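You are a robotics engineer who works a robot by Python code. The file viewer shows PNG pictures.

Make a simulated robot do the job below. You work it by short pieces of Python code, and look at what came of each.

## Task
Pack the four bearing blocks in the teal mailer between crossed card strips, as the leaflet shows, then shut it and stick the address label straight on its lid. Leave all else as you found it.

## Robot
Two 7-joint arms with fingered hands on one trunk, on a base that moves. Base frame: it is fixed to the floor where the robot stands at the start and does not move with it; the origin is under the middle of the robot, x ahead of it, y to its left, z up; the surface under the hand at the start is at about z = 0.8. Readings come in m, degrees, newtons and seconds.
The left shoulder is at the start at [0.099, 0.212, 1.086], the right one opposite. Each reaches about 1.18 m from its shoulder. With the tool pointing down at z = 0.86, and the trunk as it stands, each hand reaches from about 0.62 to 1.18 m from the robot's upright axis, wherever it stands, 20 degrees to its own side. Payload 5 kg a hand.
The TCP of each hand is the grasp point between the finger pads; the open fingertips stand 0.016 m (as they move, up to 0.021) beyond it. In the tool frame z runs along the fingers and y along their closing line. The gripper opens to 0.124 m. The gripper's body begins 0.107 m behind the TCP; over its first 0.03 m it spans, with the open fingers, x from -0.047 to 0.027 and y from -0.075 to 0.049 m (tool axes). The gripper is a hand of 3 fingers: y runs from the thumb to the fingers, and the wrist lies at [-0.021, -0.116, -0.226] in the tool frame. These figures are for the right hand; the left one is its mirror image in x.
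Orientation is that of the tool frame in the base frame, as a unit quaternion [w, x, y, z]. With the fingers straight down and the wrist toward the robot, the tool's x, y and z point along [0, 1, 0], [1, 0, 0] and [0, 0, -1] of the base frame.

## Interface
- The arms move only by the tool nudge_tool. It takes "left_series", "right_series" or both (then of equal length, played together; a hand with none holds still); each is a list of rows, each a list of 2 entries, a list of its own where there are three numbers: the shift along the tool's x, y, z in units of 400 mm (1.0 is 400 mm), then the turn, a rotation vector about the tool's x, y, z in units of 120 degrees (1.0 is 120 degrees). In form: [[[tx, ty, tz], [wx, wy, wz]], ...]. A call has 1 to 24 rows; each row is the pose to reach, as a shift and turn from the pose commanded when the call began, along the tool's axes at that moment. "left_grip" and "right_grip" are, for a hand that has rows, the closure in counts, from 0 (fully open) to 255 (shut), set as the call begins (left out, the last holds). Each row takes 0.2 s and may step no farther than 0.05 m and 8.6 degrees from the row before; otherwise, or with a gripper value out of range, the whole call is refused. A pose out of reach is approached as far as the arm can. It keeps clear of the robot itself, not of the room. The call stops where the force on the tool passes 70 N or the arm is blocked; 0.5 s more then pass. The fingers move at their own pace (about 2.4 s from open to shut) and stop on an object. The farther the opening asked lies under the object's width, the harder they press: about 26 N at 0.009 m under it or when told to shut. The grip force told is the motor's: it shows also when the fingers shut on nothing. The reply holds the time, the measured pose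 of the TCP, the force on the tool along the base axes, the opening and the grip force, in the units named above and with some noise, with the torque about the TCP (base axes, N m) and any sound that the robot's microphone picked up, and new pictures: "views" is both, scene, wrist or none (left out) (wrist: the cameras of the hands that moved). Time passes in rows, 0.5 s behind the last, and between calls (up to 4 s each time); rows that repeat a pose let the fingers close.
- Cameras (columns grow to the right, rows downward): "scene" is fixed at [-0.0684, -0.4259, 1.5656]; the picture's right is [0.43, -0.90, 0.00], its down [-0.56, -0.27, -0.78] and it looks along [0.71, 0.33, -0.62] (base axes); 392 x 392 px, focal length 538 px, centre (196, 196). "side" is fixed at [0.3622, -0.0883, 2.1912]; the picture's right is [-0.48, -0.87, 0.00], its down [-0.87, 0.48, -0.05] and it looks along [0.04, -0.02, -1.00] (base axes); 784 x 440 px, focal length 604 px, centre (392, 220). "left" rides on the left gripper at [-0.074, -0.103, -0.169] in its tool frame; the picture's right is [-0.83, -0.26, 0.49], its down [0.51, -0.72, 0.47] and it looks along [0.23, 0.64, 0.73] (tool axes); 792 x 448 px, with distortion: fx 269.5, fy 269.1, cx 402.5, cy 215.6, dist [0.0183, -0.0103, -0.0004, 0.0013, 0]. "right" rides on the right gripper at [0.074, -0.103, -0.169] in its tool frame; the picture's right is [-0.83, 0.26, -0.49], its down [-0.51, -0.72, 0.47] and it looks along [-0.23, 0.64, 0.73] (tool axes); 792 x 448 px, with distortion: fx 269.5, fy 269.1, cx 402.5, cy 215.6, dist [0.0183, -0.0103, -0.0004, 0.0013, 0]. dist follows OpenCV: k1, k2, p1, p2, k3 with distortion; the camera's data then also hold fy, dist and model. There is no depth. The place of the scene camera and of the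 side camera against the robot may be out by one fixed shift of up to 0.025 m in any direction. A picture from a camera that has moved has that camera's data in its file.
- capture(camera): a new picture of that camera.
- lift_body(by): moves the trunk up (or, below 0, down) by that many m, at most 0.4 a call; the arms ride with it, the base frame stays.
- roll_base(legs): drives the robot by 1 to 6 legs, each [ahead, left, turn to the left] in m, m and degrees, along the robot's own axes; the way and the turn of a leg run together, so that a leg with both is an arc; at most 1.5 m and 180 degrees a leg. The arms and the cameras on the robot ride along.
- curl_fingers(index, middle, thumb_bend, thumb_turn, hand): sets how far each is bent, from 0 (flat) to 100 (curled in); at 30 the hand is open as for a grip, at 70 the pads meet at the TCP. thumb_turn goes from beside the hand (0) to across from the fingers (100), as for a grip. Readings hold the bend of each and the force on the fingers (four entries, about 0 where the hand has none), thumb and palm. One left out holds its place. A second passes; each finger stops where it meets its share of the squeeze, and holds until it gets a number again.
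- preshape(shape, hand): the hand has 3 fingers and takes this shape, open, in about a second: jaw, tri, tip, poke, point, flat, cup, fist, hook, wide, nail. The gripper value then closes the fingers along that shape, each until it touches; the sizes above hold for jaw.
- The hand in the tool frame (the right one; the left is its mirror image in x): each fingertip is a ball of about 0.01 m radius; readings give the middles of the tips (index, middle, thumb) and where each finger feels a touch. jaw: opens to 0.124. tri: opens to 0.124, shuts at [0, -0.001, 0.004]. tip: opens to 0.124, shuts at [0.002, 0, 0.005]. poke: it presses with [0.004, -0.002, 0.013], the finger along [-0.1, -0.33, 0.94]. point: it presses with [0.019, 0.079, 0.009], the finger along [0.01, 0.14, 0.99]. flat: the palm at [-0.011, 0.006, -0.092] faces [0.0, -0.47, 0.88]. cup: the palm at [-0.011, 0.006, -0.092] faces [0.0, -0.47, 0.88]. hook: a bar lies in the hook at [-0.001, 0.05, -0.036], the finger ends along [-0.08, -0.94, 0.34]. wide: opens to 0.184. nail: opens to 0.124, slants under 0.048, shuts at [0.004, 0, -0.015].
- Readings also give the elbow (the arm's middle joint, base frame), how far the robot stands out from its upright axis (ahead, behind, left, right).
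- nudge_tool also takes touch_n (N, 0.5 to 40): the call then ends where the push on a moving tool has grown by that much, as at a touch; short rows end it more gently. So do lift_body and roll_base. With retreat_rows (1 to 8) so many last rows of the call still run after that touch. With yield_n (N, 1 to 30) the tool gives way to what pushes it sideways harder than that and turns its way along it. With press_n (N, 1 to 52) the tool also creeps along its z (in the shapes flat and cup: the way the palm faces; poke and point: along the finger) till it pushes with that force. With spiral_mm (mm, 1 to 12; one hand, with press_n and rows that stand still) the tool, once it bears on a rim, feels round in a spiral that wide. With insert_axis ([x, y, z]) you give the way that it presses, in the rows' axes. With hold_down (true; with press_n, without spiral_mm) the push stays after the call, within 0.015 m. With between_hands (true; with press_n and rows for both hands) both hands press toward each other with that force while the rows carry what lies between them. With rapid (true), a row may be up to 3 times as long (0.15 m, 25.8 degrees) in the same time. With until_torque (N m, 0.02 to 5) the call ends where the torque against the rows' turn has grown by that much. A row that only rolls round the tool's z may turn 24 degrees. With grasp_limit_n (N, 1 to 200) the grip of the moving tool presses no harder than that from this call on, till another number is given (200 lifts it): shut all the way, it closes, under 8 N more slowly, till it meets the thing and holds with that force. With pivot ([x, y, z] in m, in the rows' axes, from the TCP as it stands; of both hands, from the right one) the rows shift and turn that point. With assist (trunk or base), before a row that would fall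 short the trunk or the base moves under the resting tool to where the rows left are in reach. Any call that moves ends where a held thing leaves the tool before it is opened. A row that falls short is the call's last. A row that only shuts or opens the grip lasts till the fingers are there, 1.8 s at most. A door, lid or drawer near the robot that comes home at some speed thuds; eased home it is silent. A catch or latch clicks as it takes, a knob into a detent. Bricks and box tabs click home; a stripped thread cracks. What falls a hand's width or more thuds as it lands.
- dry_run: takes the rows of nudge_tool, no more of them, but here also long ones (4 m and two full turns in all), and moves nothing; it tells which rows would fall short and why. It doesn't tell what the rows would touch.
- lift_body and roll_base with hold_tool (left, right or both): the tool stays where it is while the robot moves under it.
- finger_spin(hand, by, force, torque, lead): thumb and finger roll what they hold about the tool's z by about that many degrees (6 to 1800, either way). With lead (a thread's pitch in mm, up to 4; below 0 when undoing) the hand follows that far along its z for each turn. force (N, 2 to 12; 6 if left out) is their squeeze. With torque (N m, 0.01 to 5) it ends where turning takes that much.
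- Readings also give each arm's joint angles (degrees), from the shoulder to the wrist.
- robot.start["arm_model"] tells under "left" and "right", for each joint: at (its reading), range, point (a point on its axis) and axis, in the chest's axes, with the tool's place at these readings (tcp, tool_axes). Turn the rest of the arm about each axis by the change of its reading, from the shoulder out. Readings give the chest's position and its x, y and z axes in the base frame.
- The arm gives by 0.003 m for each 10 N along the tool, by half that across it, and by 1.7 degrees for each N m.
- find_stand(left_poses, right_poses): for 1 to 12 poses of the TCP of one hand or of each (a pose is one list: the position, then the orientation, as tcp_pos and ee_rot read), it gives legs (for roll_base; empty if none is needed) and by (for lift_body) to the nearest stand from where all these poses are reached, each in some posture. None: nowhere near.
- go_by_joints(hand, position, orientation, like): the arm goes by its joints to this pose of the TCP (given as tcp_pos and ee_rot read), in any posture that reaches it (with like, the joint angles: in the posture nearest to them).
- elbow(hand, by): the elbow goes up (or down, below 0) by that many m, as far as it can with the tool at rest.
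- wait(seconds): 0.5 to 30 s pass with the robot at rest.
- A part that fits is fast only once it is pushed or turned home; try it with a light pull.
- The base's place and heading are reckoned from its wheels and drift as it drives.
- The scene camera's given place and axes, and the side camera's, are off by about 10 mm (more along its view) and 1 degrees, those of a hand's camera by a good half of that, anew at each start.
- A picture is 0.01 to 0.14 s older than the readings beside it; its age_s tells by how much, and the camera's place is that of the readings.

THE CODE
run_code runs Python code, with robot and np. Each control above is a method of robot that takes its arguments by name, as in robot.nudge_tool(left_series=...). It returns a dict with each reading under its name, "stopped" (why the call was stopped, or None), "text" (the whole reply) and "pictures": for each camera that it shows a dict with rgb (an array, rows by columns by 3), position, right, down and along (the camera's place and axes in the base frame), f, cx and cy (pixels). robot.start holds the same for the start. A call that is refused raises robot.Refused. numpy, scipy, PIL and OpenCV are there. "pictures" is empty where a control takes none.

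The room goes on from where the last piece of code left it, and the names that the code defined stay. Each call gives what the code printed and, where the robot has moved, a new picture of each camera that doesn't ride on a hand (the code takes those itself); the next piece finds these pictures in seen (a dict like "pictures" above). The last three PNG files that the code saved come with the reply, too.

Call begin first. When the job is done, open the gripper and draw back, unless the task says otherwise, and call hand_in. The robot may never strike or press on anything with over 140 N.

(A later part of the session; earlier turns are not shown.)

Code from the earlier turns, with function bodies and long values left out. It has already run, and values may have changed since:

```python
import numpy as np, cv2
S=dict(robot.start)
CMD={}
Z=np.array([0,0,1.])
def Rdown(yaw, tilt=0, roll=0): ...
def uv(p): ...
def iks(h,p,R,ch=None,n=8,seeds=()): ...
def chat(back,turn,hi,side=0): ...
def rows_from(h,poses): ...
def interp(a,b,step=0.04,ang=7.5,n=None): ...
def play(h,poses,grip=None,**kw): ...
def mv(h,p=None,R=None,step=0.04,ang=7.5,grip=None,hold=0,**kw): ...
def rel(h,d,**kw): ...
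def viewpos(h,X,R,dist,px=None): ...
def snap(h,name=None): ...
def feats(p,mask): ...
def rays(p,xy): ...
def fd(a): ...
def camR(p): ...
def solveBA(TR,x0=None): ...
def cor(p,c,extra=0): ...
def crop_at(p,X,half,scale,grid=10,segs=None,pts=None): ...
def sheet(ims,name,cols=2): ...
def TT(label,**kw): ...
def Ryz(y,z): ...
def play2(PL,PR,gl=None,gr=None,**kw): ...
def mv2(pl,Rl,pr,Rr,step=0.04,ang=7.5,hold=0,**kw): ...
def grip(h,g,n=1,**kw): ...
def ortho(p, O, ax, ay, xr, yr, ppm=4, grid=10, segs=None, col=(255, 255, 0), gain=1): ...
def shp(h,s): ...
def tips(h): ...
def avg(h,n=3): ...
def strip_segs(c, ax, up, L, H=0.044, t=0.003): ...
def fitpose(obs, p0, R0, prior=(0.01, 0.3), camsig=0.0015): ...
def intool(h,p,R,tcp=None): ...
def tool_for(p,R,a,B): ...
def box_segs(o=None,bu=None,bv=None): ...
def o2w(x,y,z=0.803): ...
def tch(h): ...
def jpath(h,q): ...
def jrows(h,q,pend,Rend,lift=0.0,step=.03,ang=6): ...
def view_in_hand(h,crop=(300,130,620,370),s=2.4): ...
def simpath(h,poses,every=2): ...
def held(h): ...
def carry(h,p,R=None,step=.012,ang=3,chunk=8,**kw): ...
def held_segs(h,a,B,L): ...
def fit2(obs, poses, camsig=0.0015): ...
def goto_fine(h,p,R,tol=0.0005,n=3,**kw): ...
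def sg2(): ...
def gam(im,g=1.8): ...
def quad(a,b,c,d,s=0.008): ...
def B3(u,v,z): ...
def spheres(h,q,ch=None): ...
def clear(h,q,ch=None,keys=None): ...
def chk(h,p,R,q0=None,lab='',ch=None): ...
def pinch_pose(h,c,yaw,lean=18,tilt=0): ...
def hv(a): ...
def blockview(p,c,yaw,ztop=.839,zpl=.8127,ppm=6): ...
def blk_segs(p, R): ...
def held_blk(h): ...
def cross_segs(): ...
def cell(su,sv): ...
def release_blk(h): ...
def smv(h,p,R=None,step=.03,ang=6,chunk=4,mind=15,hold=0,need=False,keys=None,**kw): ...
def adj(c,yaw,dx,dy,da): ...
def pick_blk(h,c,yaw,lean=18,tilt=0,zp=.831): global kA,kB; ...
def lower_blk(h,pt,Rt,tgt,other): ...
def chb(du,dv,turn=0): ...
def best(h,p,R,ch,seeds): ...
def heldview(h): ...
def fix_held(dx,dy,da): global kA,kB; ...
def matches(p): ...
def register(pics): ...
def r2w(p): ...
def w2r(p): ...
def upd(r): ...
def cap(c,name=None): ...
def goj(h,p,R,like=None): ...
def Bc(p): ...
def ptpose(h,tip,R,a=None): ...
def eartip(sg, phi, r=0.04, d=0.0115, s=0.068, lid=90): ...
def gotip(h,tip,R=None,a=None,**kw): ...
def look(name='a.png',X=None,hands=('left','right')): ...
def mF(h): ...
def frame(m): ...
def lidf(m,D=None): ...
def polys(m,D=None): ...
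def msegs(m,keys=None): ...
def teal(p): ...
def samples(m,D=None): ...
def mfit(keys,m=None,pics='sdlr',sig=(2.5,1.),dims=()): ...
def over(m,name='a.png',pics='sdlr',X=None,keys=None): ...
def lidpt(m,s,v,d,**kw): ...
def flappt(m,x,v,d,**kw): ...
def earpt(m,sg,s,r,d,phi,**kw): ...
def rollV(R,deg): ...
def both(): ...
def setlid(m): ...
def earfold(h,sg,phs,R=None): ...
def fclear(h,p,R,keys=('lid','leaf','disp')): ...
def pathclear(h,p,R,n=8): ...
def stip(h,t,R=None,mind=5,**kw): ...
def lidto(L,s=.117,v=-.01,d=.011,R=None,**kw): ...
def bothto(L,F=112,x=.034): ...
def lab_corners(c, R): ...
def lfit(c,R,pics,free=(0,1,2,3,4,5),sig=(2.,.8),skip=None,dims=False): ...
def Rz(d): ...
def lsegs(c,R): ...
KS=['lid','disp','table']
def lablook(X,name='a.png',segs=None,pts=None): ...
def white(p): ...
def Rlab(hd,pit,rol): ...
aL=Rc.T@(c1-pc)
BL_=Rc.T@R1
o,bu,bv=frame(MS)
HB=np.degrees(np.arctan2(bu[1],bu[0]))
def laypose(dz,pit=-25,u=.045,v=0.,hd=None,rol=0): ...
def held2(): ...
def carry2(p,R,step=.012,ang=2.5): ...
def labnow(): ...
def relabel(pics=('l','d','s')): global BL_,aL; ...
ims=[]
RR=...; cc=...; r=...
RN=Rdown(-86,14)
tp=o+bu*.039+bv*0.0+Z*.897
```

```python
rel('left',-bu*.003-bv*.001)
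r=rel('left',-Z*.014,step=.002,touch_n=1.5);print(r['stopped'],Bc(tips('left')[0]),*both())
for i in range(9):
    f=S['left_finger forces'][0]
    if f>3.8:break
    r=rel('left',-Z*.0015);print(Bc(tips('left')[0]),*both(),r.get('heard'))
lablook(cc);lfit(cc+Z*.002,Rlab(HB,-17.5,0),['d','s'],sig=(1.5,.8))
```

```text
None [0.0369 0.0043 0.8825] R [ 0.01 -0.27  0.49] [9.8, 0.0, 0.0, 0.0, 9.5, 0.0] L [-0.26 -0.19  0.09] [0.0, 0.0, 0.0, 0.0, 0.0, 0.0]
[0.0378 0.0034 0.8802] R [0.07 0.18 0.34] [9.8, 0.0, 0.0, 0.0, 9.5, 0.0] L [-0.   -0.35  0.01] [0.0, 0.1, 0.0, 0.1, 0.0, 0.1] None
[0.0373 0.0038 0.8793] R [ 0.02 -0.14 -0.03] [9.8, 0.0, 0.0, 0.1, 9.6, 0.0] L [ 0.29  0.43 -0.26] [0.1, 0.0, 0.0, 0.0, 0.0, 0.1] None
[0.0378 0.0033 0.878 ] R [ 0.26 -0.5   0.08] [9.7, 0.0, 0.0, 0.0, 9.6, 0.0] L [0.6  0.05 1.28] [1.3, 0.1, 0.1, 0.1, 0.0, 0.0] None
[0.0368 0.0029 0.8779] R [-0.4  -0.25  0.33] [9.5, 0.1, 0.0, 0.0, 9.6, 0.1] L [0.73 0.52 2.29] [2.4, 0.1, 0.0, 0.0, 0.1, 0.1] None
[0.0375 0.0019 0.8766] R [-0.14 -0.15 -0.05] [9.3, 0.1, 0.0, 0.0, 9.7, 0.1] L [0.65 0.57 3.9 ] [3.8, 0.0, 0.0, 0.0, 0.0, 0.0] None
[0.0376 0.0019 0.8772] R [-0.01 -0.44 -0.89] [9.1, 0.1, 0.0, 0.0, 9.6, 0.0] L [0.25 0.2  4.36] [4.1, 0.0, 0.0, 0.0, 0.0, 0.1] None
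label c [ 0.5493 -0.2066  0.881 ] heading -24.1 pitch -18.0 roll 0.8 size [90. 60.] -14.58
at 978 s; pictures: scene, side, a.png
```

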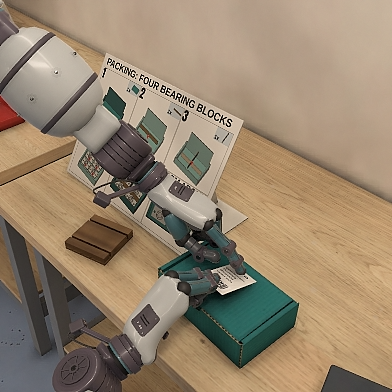

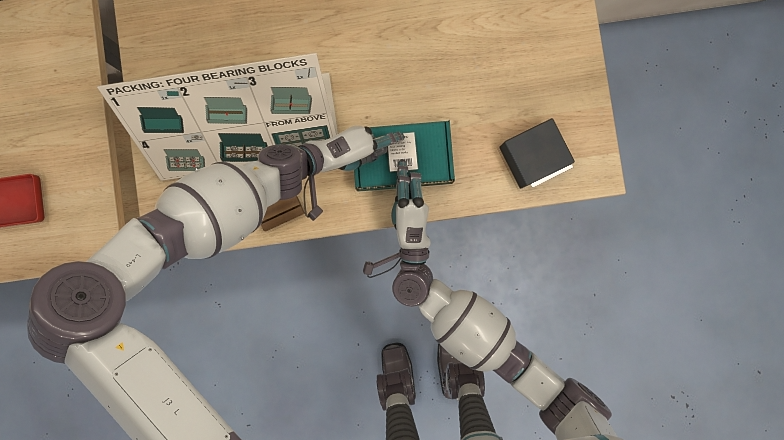

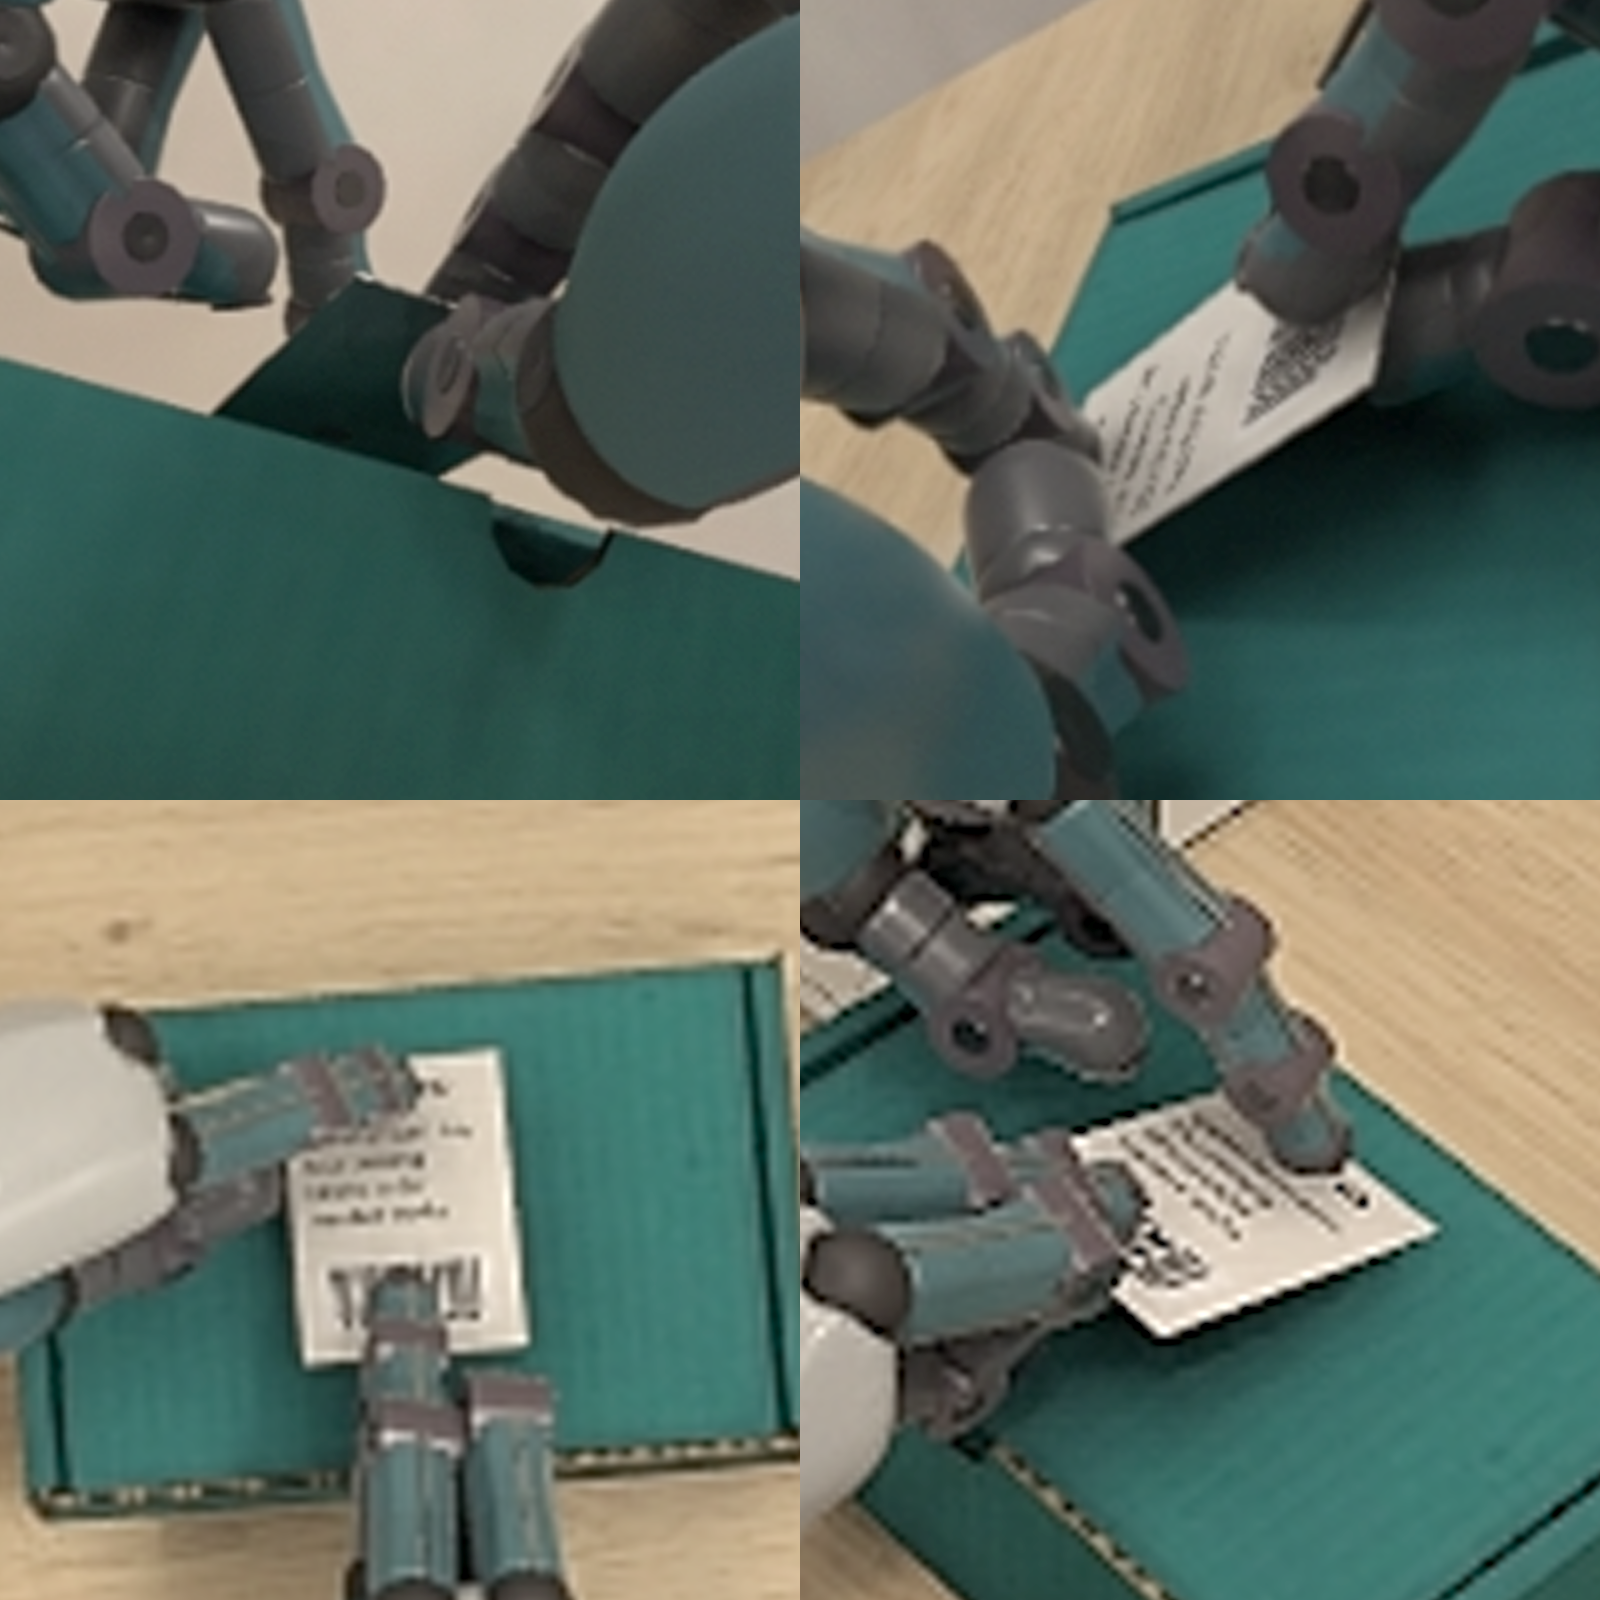

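```python
grip('right',240,4);print(*both())
lablook(cc,'b.png');lfit(cc+Z*.001,Rlab(HB,-16,0),['d','s'],sig=(1.5,.8))
for i in range(4):
    r=rel('right',-bu*.005,step=.0012);print(*both(),r['stopped'],r.get('heard'))
    if np.linalg.norm(mF('right'))>3:break
lablook(cc)
```

```text
right grip 240 w 0.0077 gf 0.1 tips [[0.0038, 0.0128, 0.005], [-0.0116, -0.0024, -0.0713], [0.0009, -0.0138, 0.0022]] ff [0.1, 0.1, 0.0, 0.0, 3.8, 0.0]
R [-0.34 -0.9   2.39] [0.0, 0.0, 0.1, 0.1, 3.7, 0.1] L [ 0.81 -0.62  4.11] [4.3, 0.0, 0.0, 0.0, 0.1, 0.0]
label c [ 0.5489 -0.2064  0.8793] heading -24.2 pitch -15.5 roll 1.2 size [90. 60.] -14.16
R [ 0.34 -0.64  1.3 ] [0.0, 0.0, 0.0, 0.0, 2.2, 0.0] L [ 0.51 -0.12  4.84] [4.5, 0.0, 0.1, 0.1, 0.0, 0.0] None None
R [ 0.25 -0.55  0.99] [0.0, 0.0, 0.0, 0.1, 2.3, 0.0] L [ 0.5  -0.35  4.16] [4.7, 0.0, 0.1, 0.1, 0.0, 0.1] None None
R [-0.09  0.06 -0.22] [0.0, 0.0, 0.1, 0.0, 0.5, 0.0] L [-0.04 -0.34  3.07] [2.4, 0.1, 0.0, 0.1, 0.0, 0.1] None None
R [-0.12 -0.29 -0.24] [0.1, 0.0, 0.1, 0.0, 0.0, 0.0] L [-0.61  0.01  1.36] [1.2, 0.0, 0.1, 0.1, 0.0, 0.0] None None
at 989 s; pictures: scene, side, b.png, a.png
```

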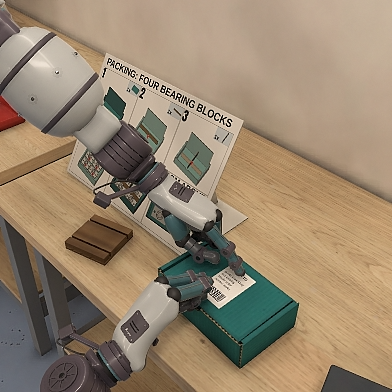

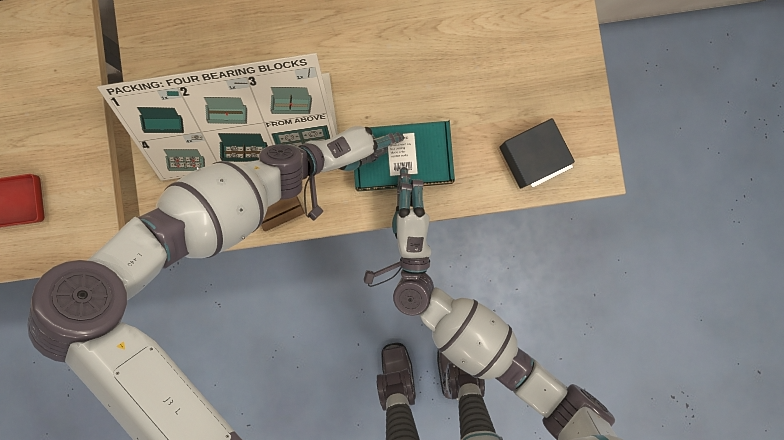

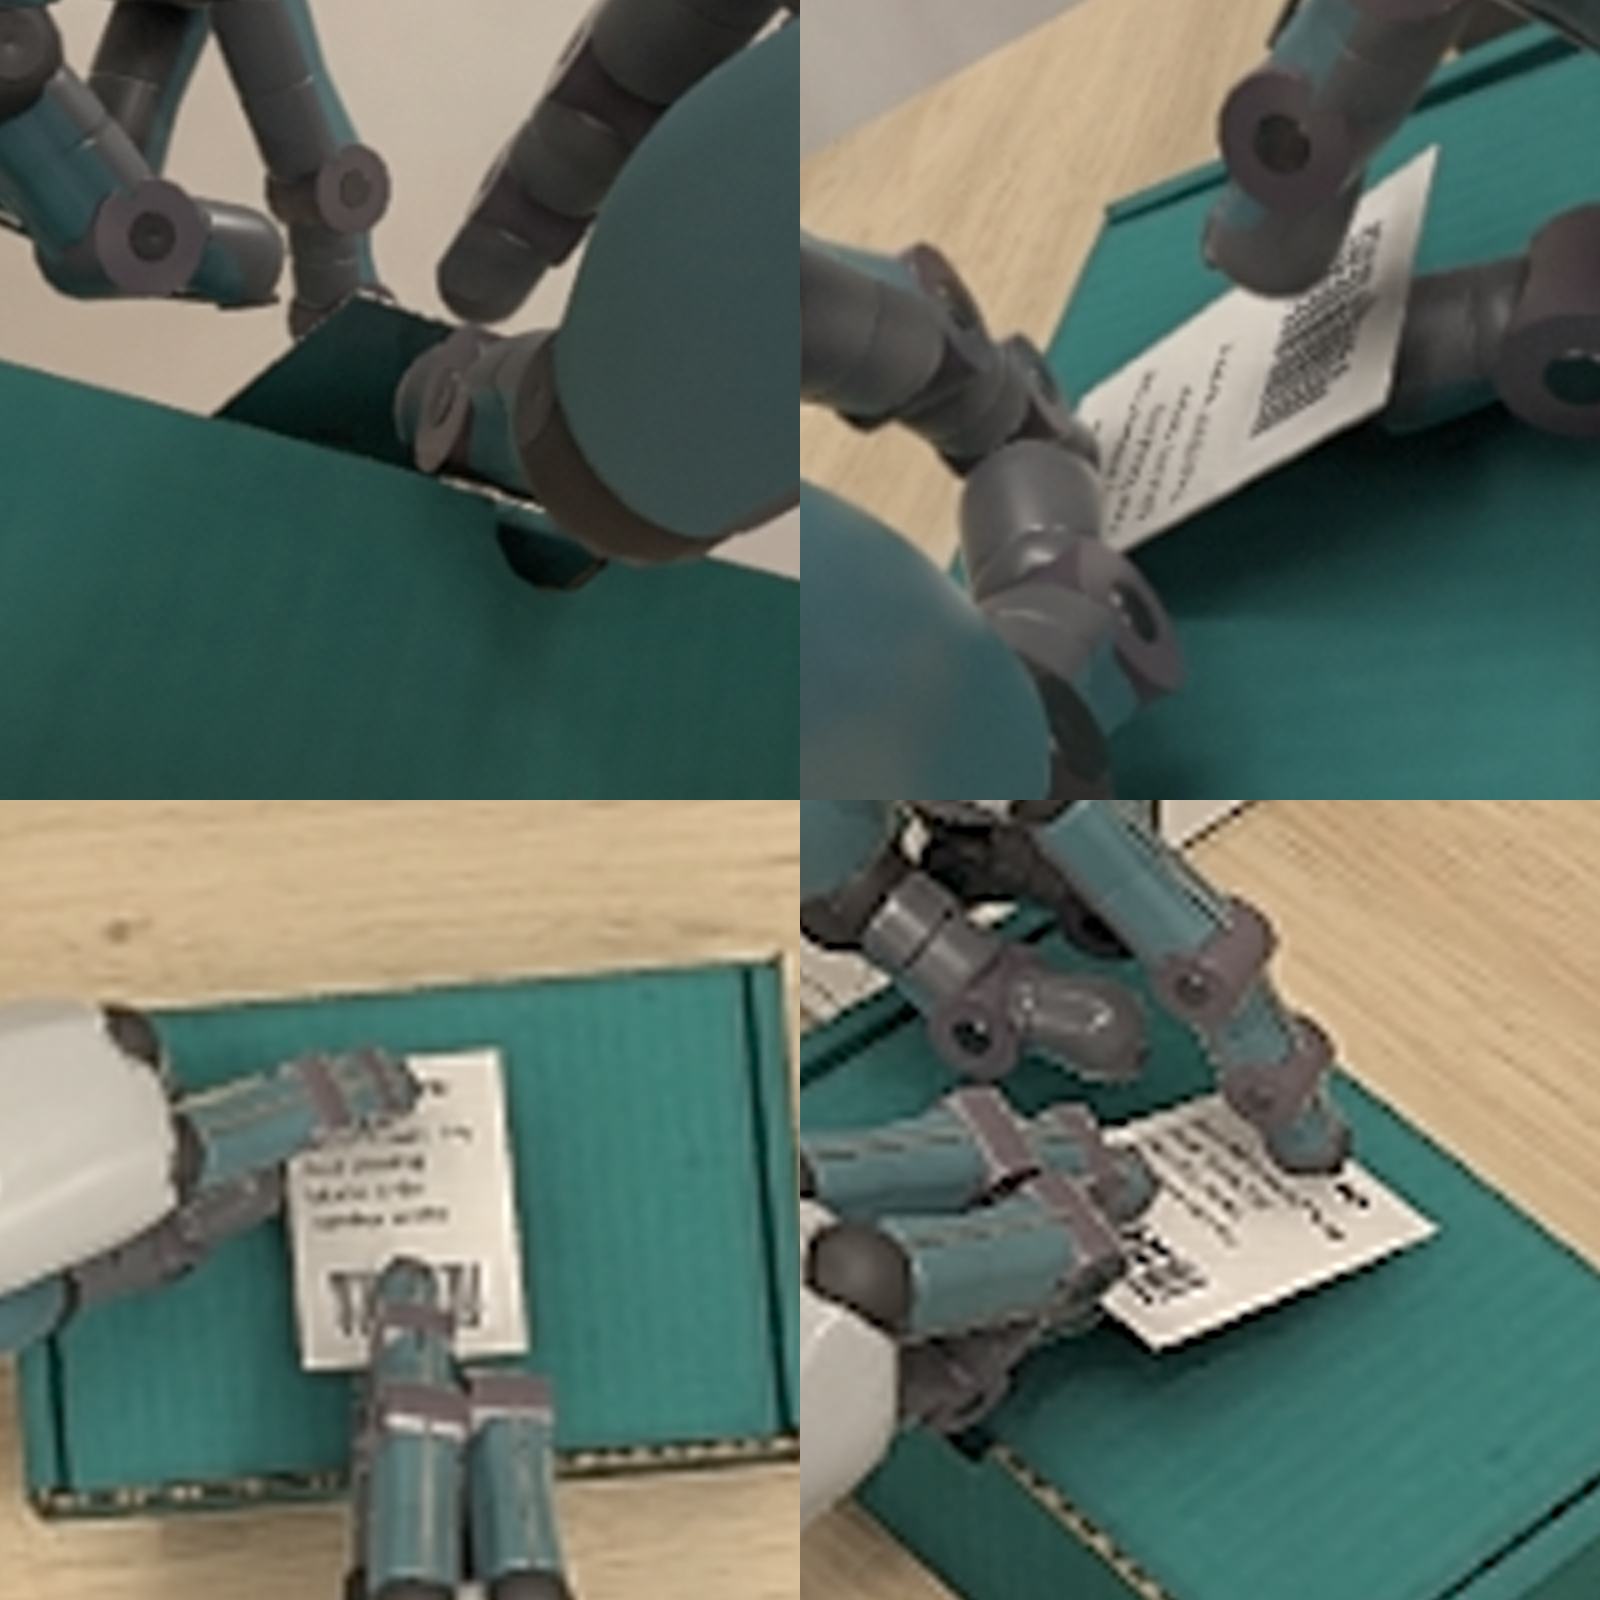

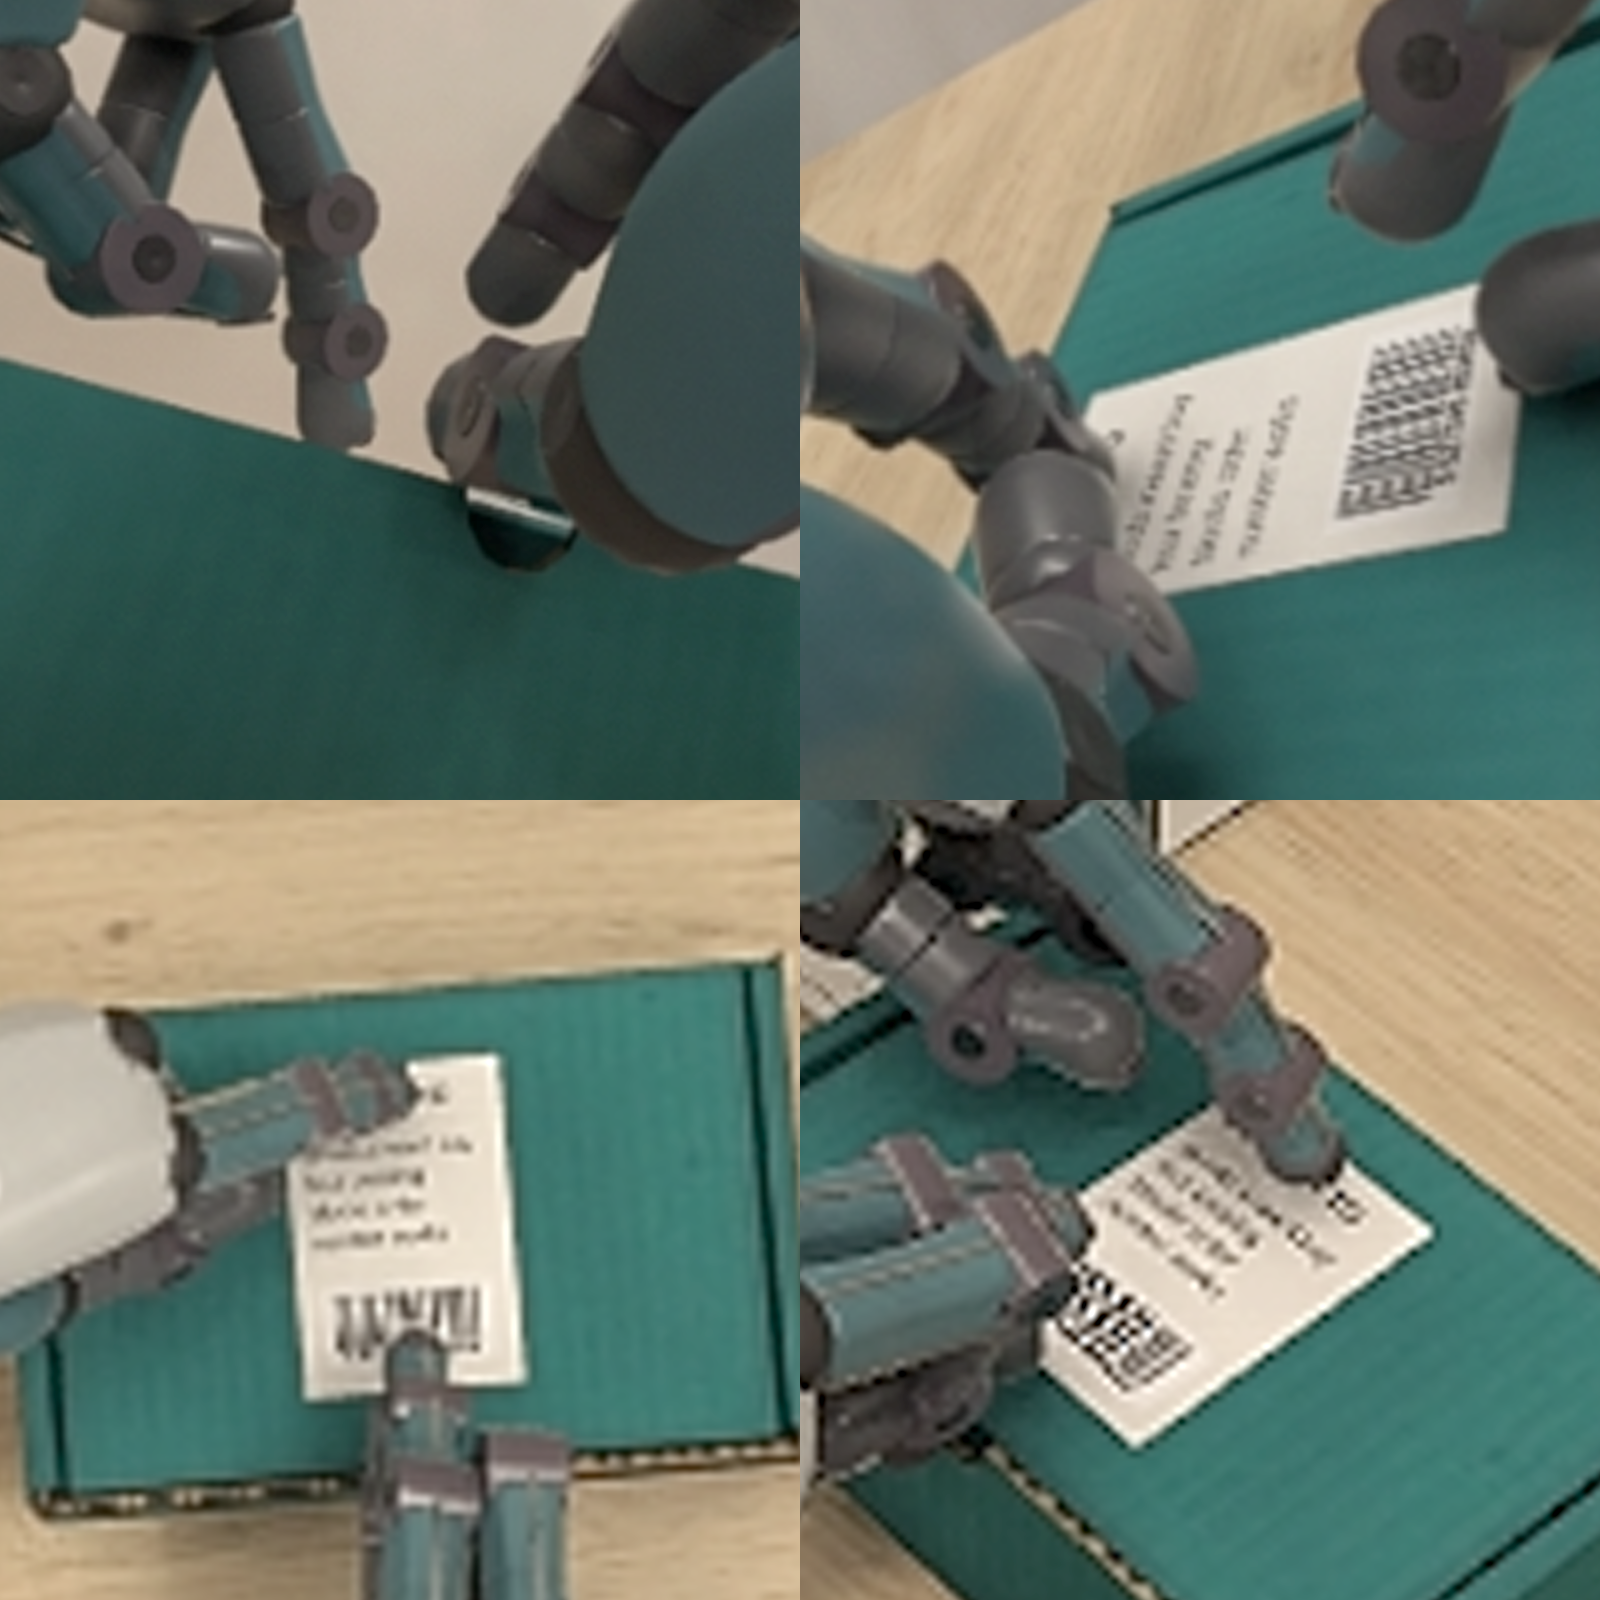

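```python
rel('right',-bu*.012+Z*.006,step=.004);rel('right',-bu*.03+Z*.03,step=.012)
ok=smv('right',CMD['right'][0]-bv*.12+Z*.04-bu*.01,None,keys=KS,step=.025)
cl=o+Z*.866;lablook(cl)
cF,RF_=lfit(cl,Rlab(HB,0,0),['d','s'],sig=(1.5,.8));print('offset',(cF-o)@bu,(cF-o)@bv,'box heading',HB)
```

```text
smv ok, worst (118, 'thumb', 'table') q [  2.  25. -36. 123.  84.  53. -74.] el [-0.1  -0.4   0.91]
label c [ 0.5458 -0.2049  0.8655] heading -24.0 pitch 2.9 roll 0.6 size [90. 60.] -18.35
offset 0.0005046137751644349 -0.0002621173643876298 box heading -23.810618367383285
at 993 s; pictures: scene, side, a.png
```

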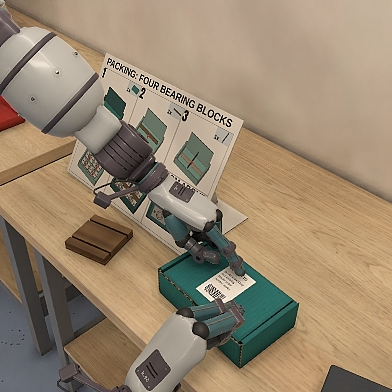

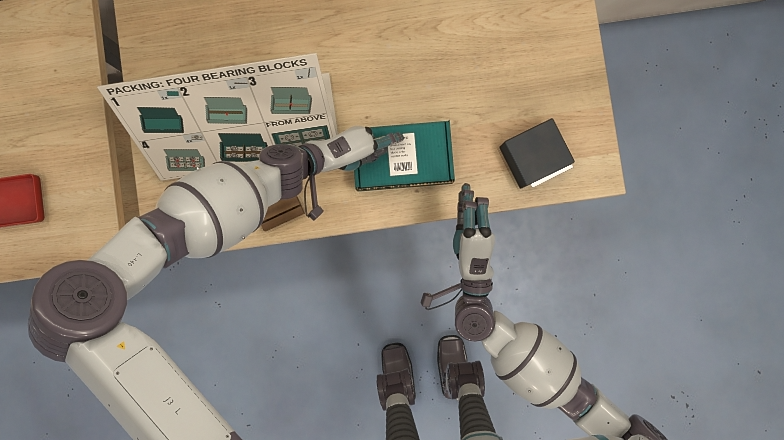

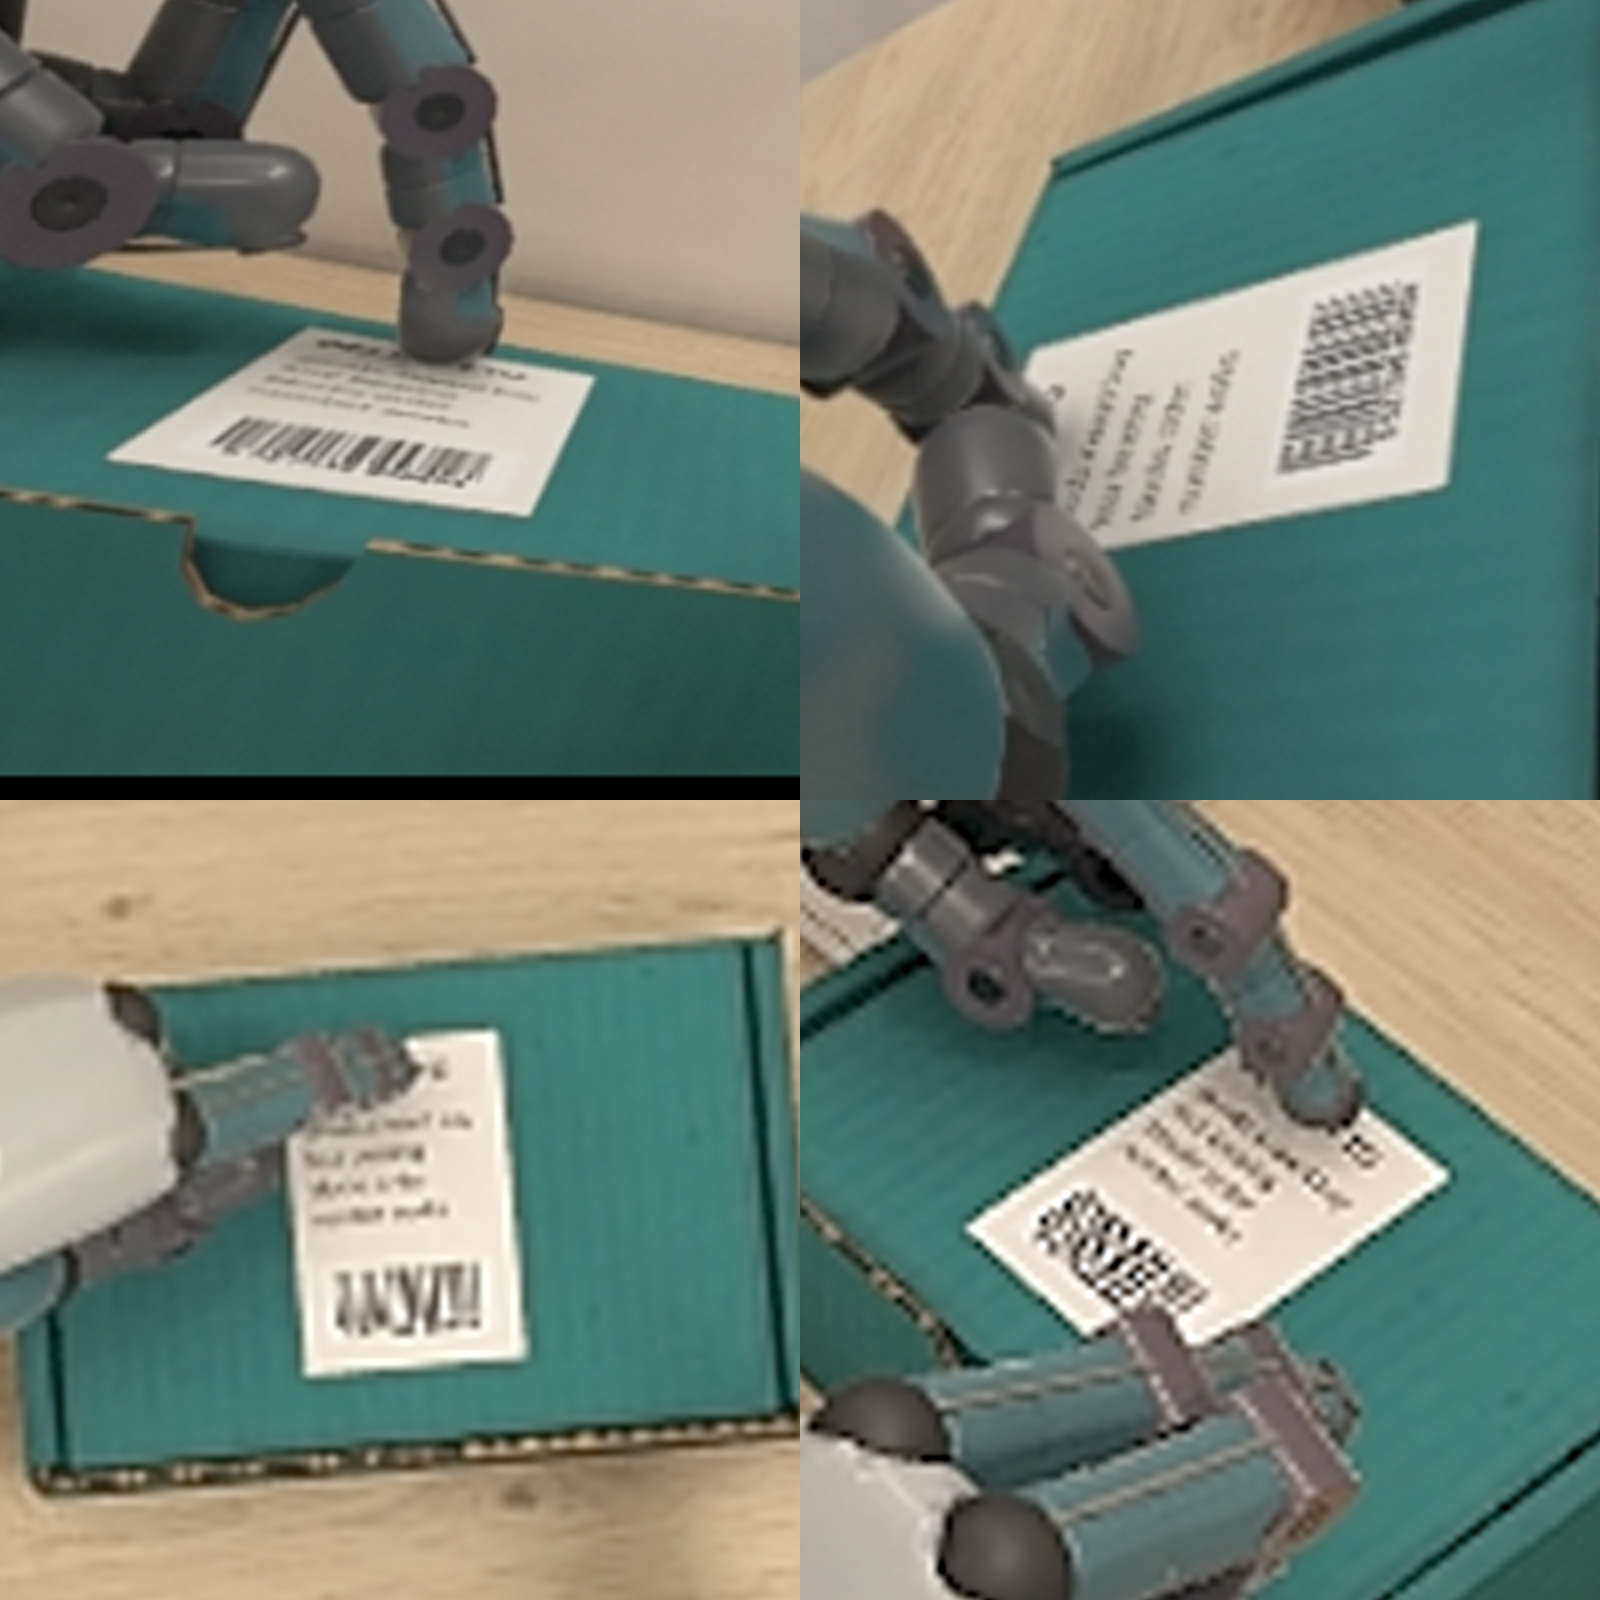

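```python
def pressto(f0,n=10):
    for i in range(n):
        f=S['left_finger forces'][0]
        if f>f0-.6 or mF('left')[2]>f0+2:break
        r=rel('left',-Z*min(.003,max(.001,(f0-f)/1300)),step=.0015);upd(robot.wait(seconds=.5))
        if r.get('heard'):print('heard',r['heard'])
    upd(robot.wait(seconds=1.));print('pressed',Bc(tips('left')[0]),mF('left'),S['left_finger forces'])
pressto(6.5)
rel('left',Z*.018,step=.003)
RN=Rdown(-86,6)
def presspt(u,v,f=8):
    t=o+bu*u+bv*(v-.002)+Z*(.8725+u*.03)
    gotip('left',t+Z*.012,RN,step=.012,ang=3);gotip('left',t,step=.004);upd(robot.wait(seconds=.5));pressto(f);gotip('left',t+Z*.012,step=.004)
presspt(0,0,9)
lablook(cl,'b.png');lfit(cl,Rlab(HB,2,0),['d','s','r'][:2],sig=(1.5,.8))
presspt(-.033,0)
for u,v in((-.034,-.02),(-.034,.02),(0,.02),(.034,.02),(.034,-.02),(0,-.02)): presspt(u,v)
lablook(cl);lfit(cl,Rlab(HB,2,0),['d','s'],sig=(1.5,.8))
```

```text
pressed [0.0359 0.0019 0.8728] [-0.07  0.41  6.69] [6.0, 0.0, 0.0, 0.0, 0.0, 0.0]
pressed [0.0006 0.0016 0.871 ] [-0.66  1.45  9.53] [9.5, 0.0, 0.1, 0.0, 0.0, 0.1]
label c [ 0.546  -0.2048  0.8652] heading -23.6 pitch 2.8 roll 1.0 size [90. 60.] -20.87
pressed [-0.0342  0.0047  0.871 ] [0.91 0.8  6.89] [6.9, 0.0, 0.0, 0.0, 0.0, 0.0]
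pressed [-0.0332 -0.0168  0.8687] [ 0.27 -1.54  8.11] [7.9, 0.0, 0.0, 0.0, 0.0, 0.0]
pressed [-0.034   0.0228  0.8696] [-0.24 -0.19  7.64] [7.9, 0.0, 0.1, 0.0, 0.0, 0.0]
pressed [0.0018 0.0226 0.8707] [-0.22  1.1   7.97] [8.0, 0.0, 0.1, 0.0, 0.0, 0.1]
pressed [0.0346 0.0203 0.8726] [-0.04  0.96  7.63] [8.6, 0.1, 0.0, 0.1, 0.0, 0.1]
pressed [ 0.0347 -0.0208  0.8725] [-0.47  0.5   7.95] [8.2, 0.1, 0.0, 0.1, 0.0, 0.0]
pressed [-0.0013 -0.0181  0.8719] [-0.74  0.46  7.33] [7.0, 0.0, 0.1, 0.0, 0.0, 0.0]
label c [ 0.5458 -0.2052  0.8654] heading -23.8 pitch 2.5 roll 0.4 size [90. 60.] -19.28
at 1070 s; pictures: scene, side, b.png, a.png
```

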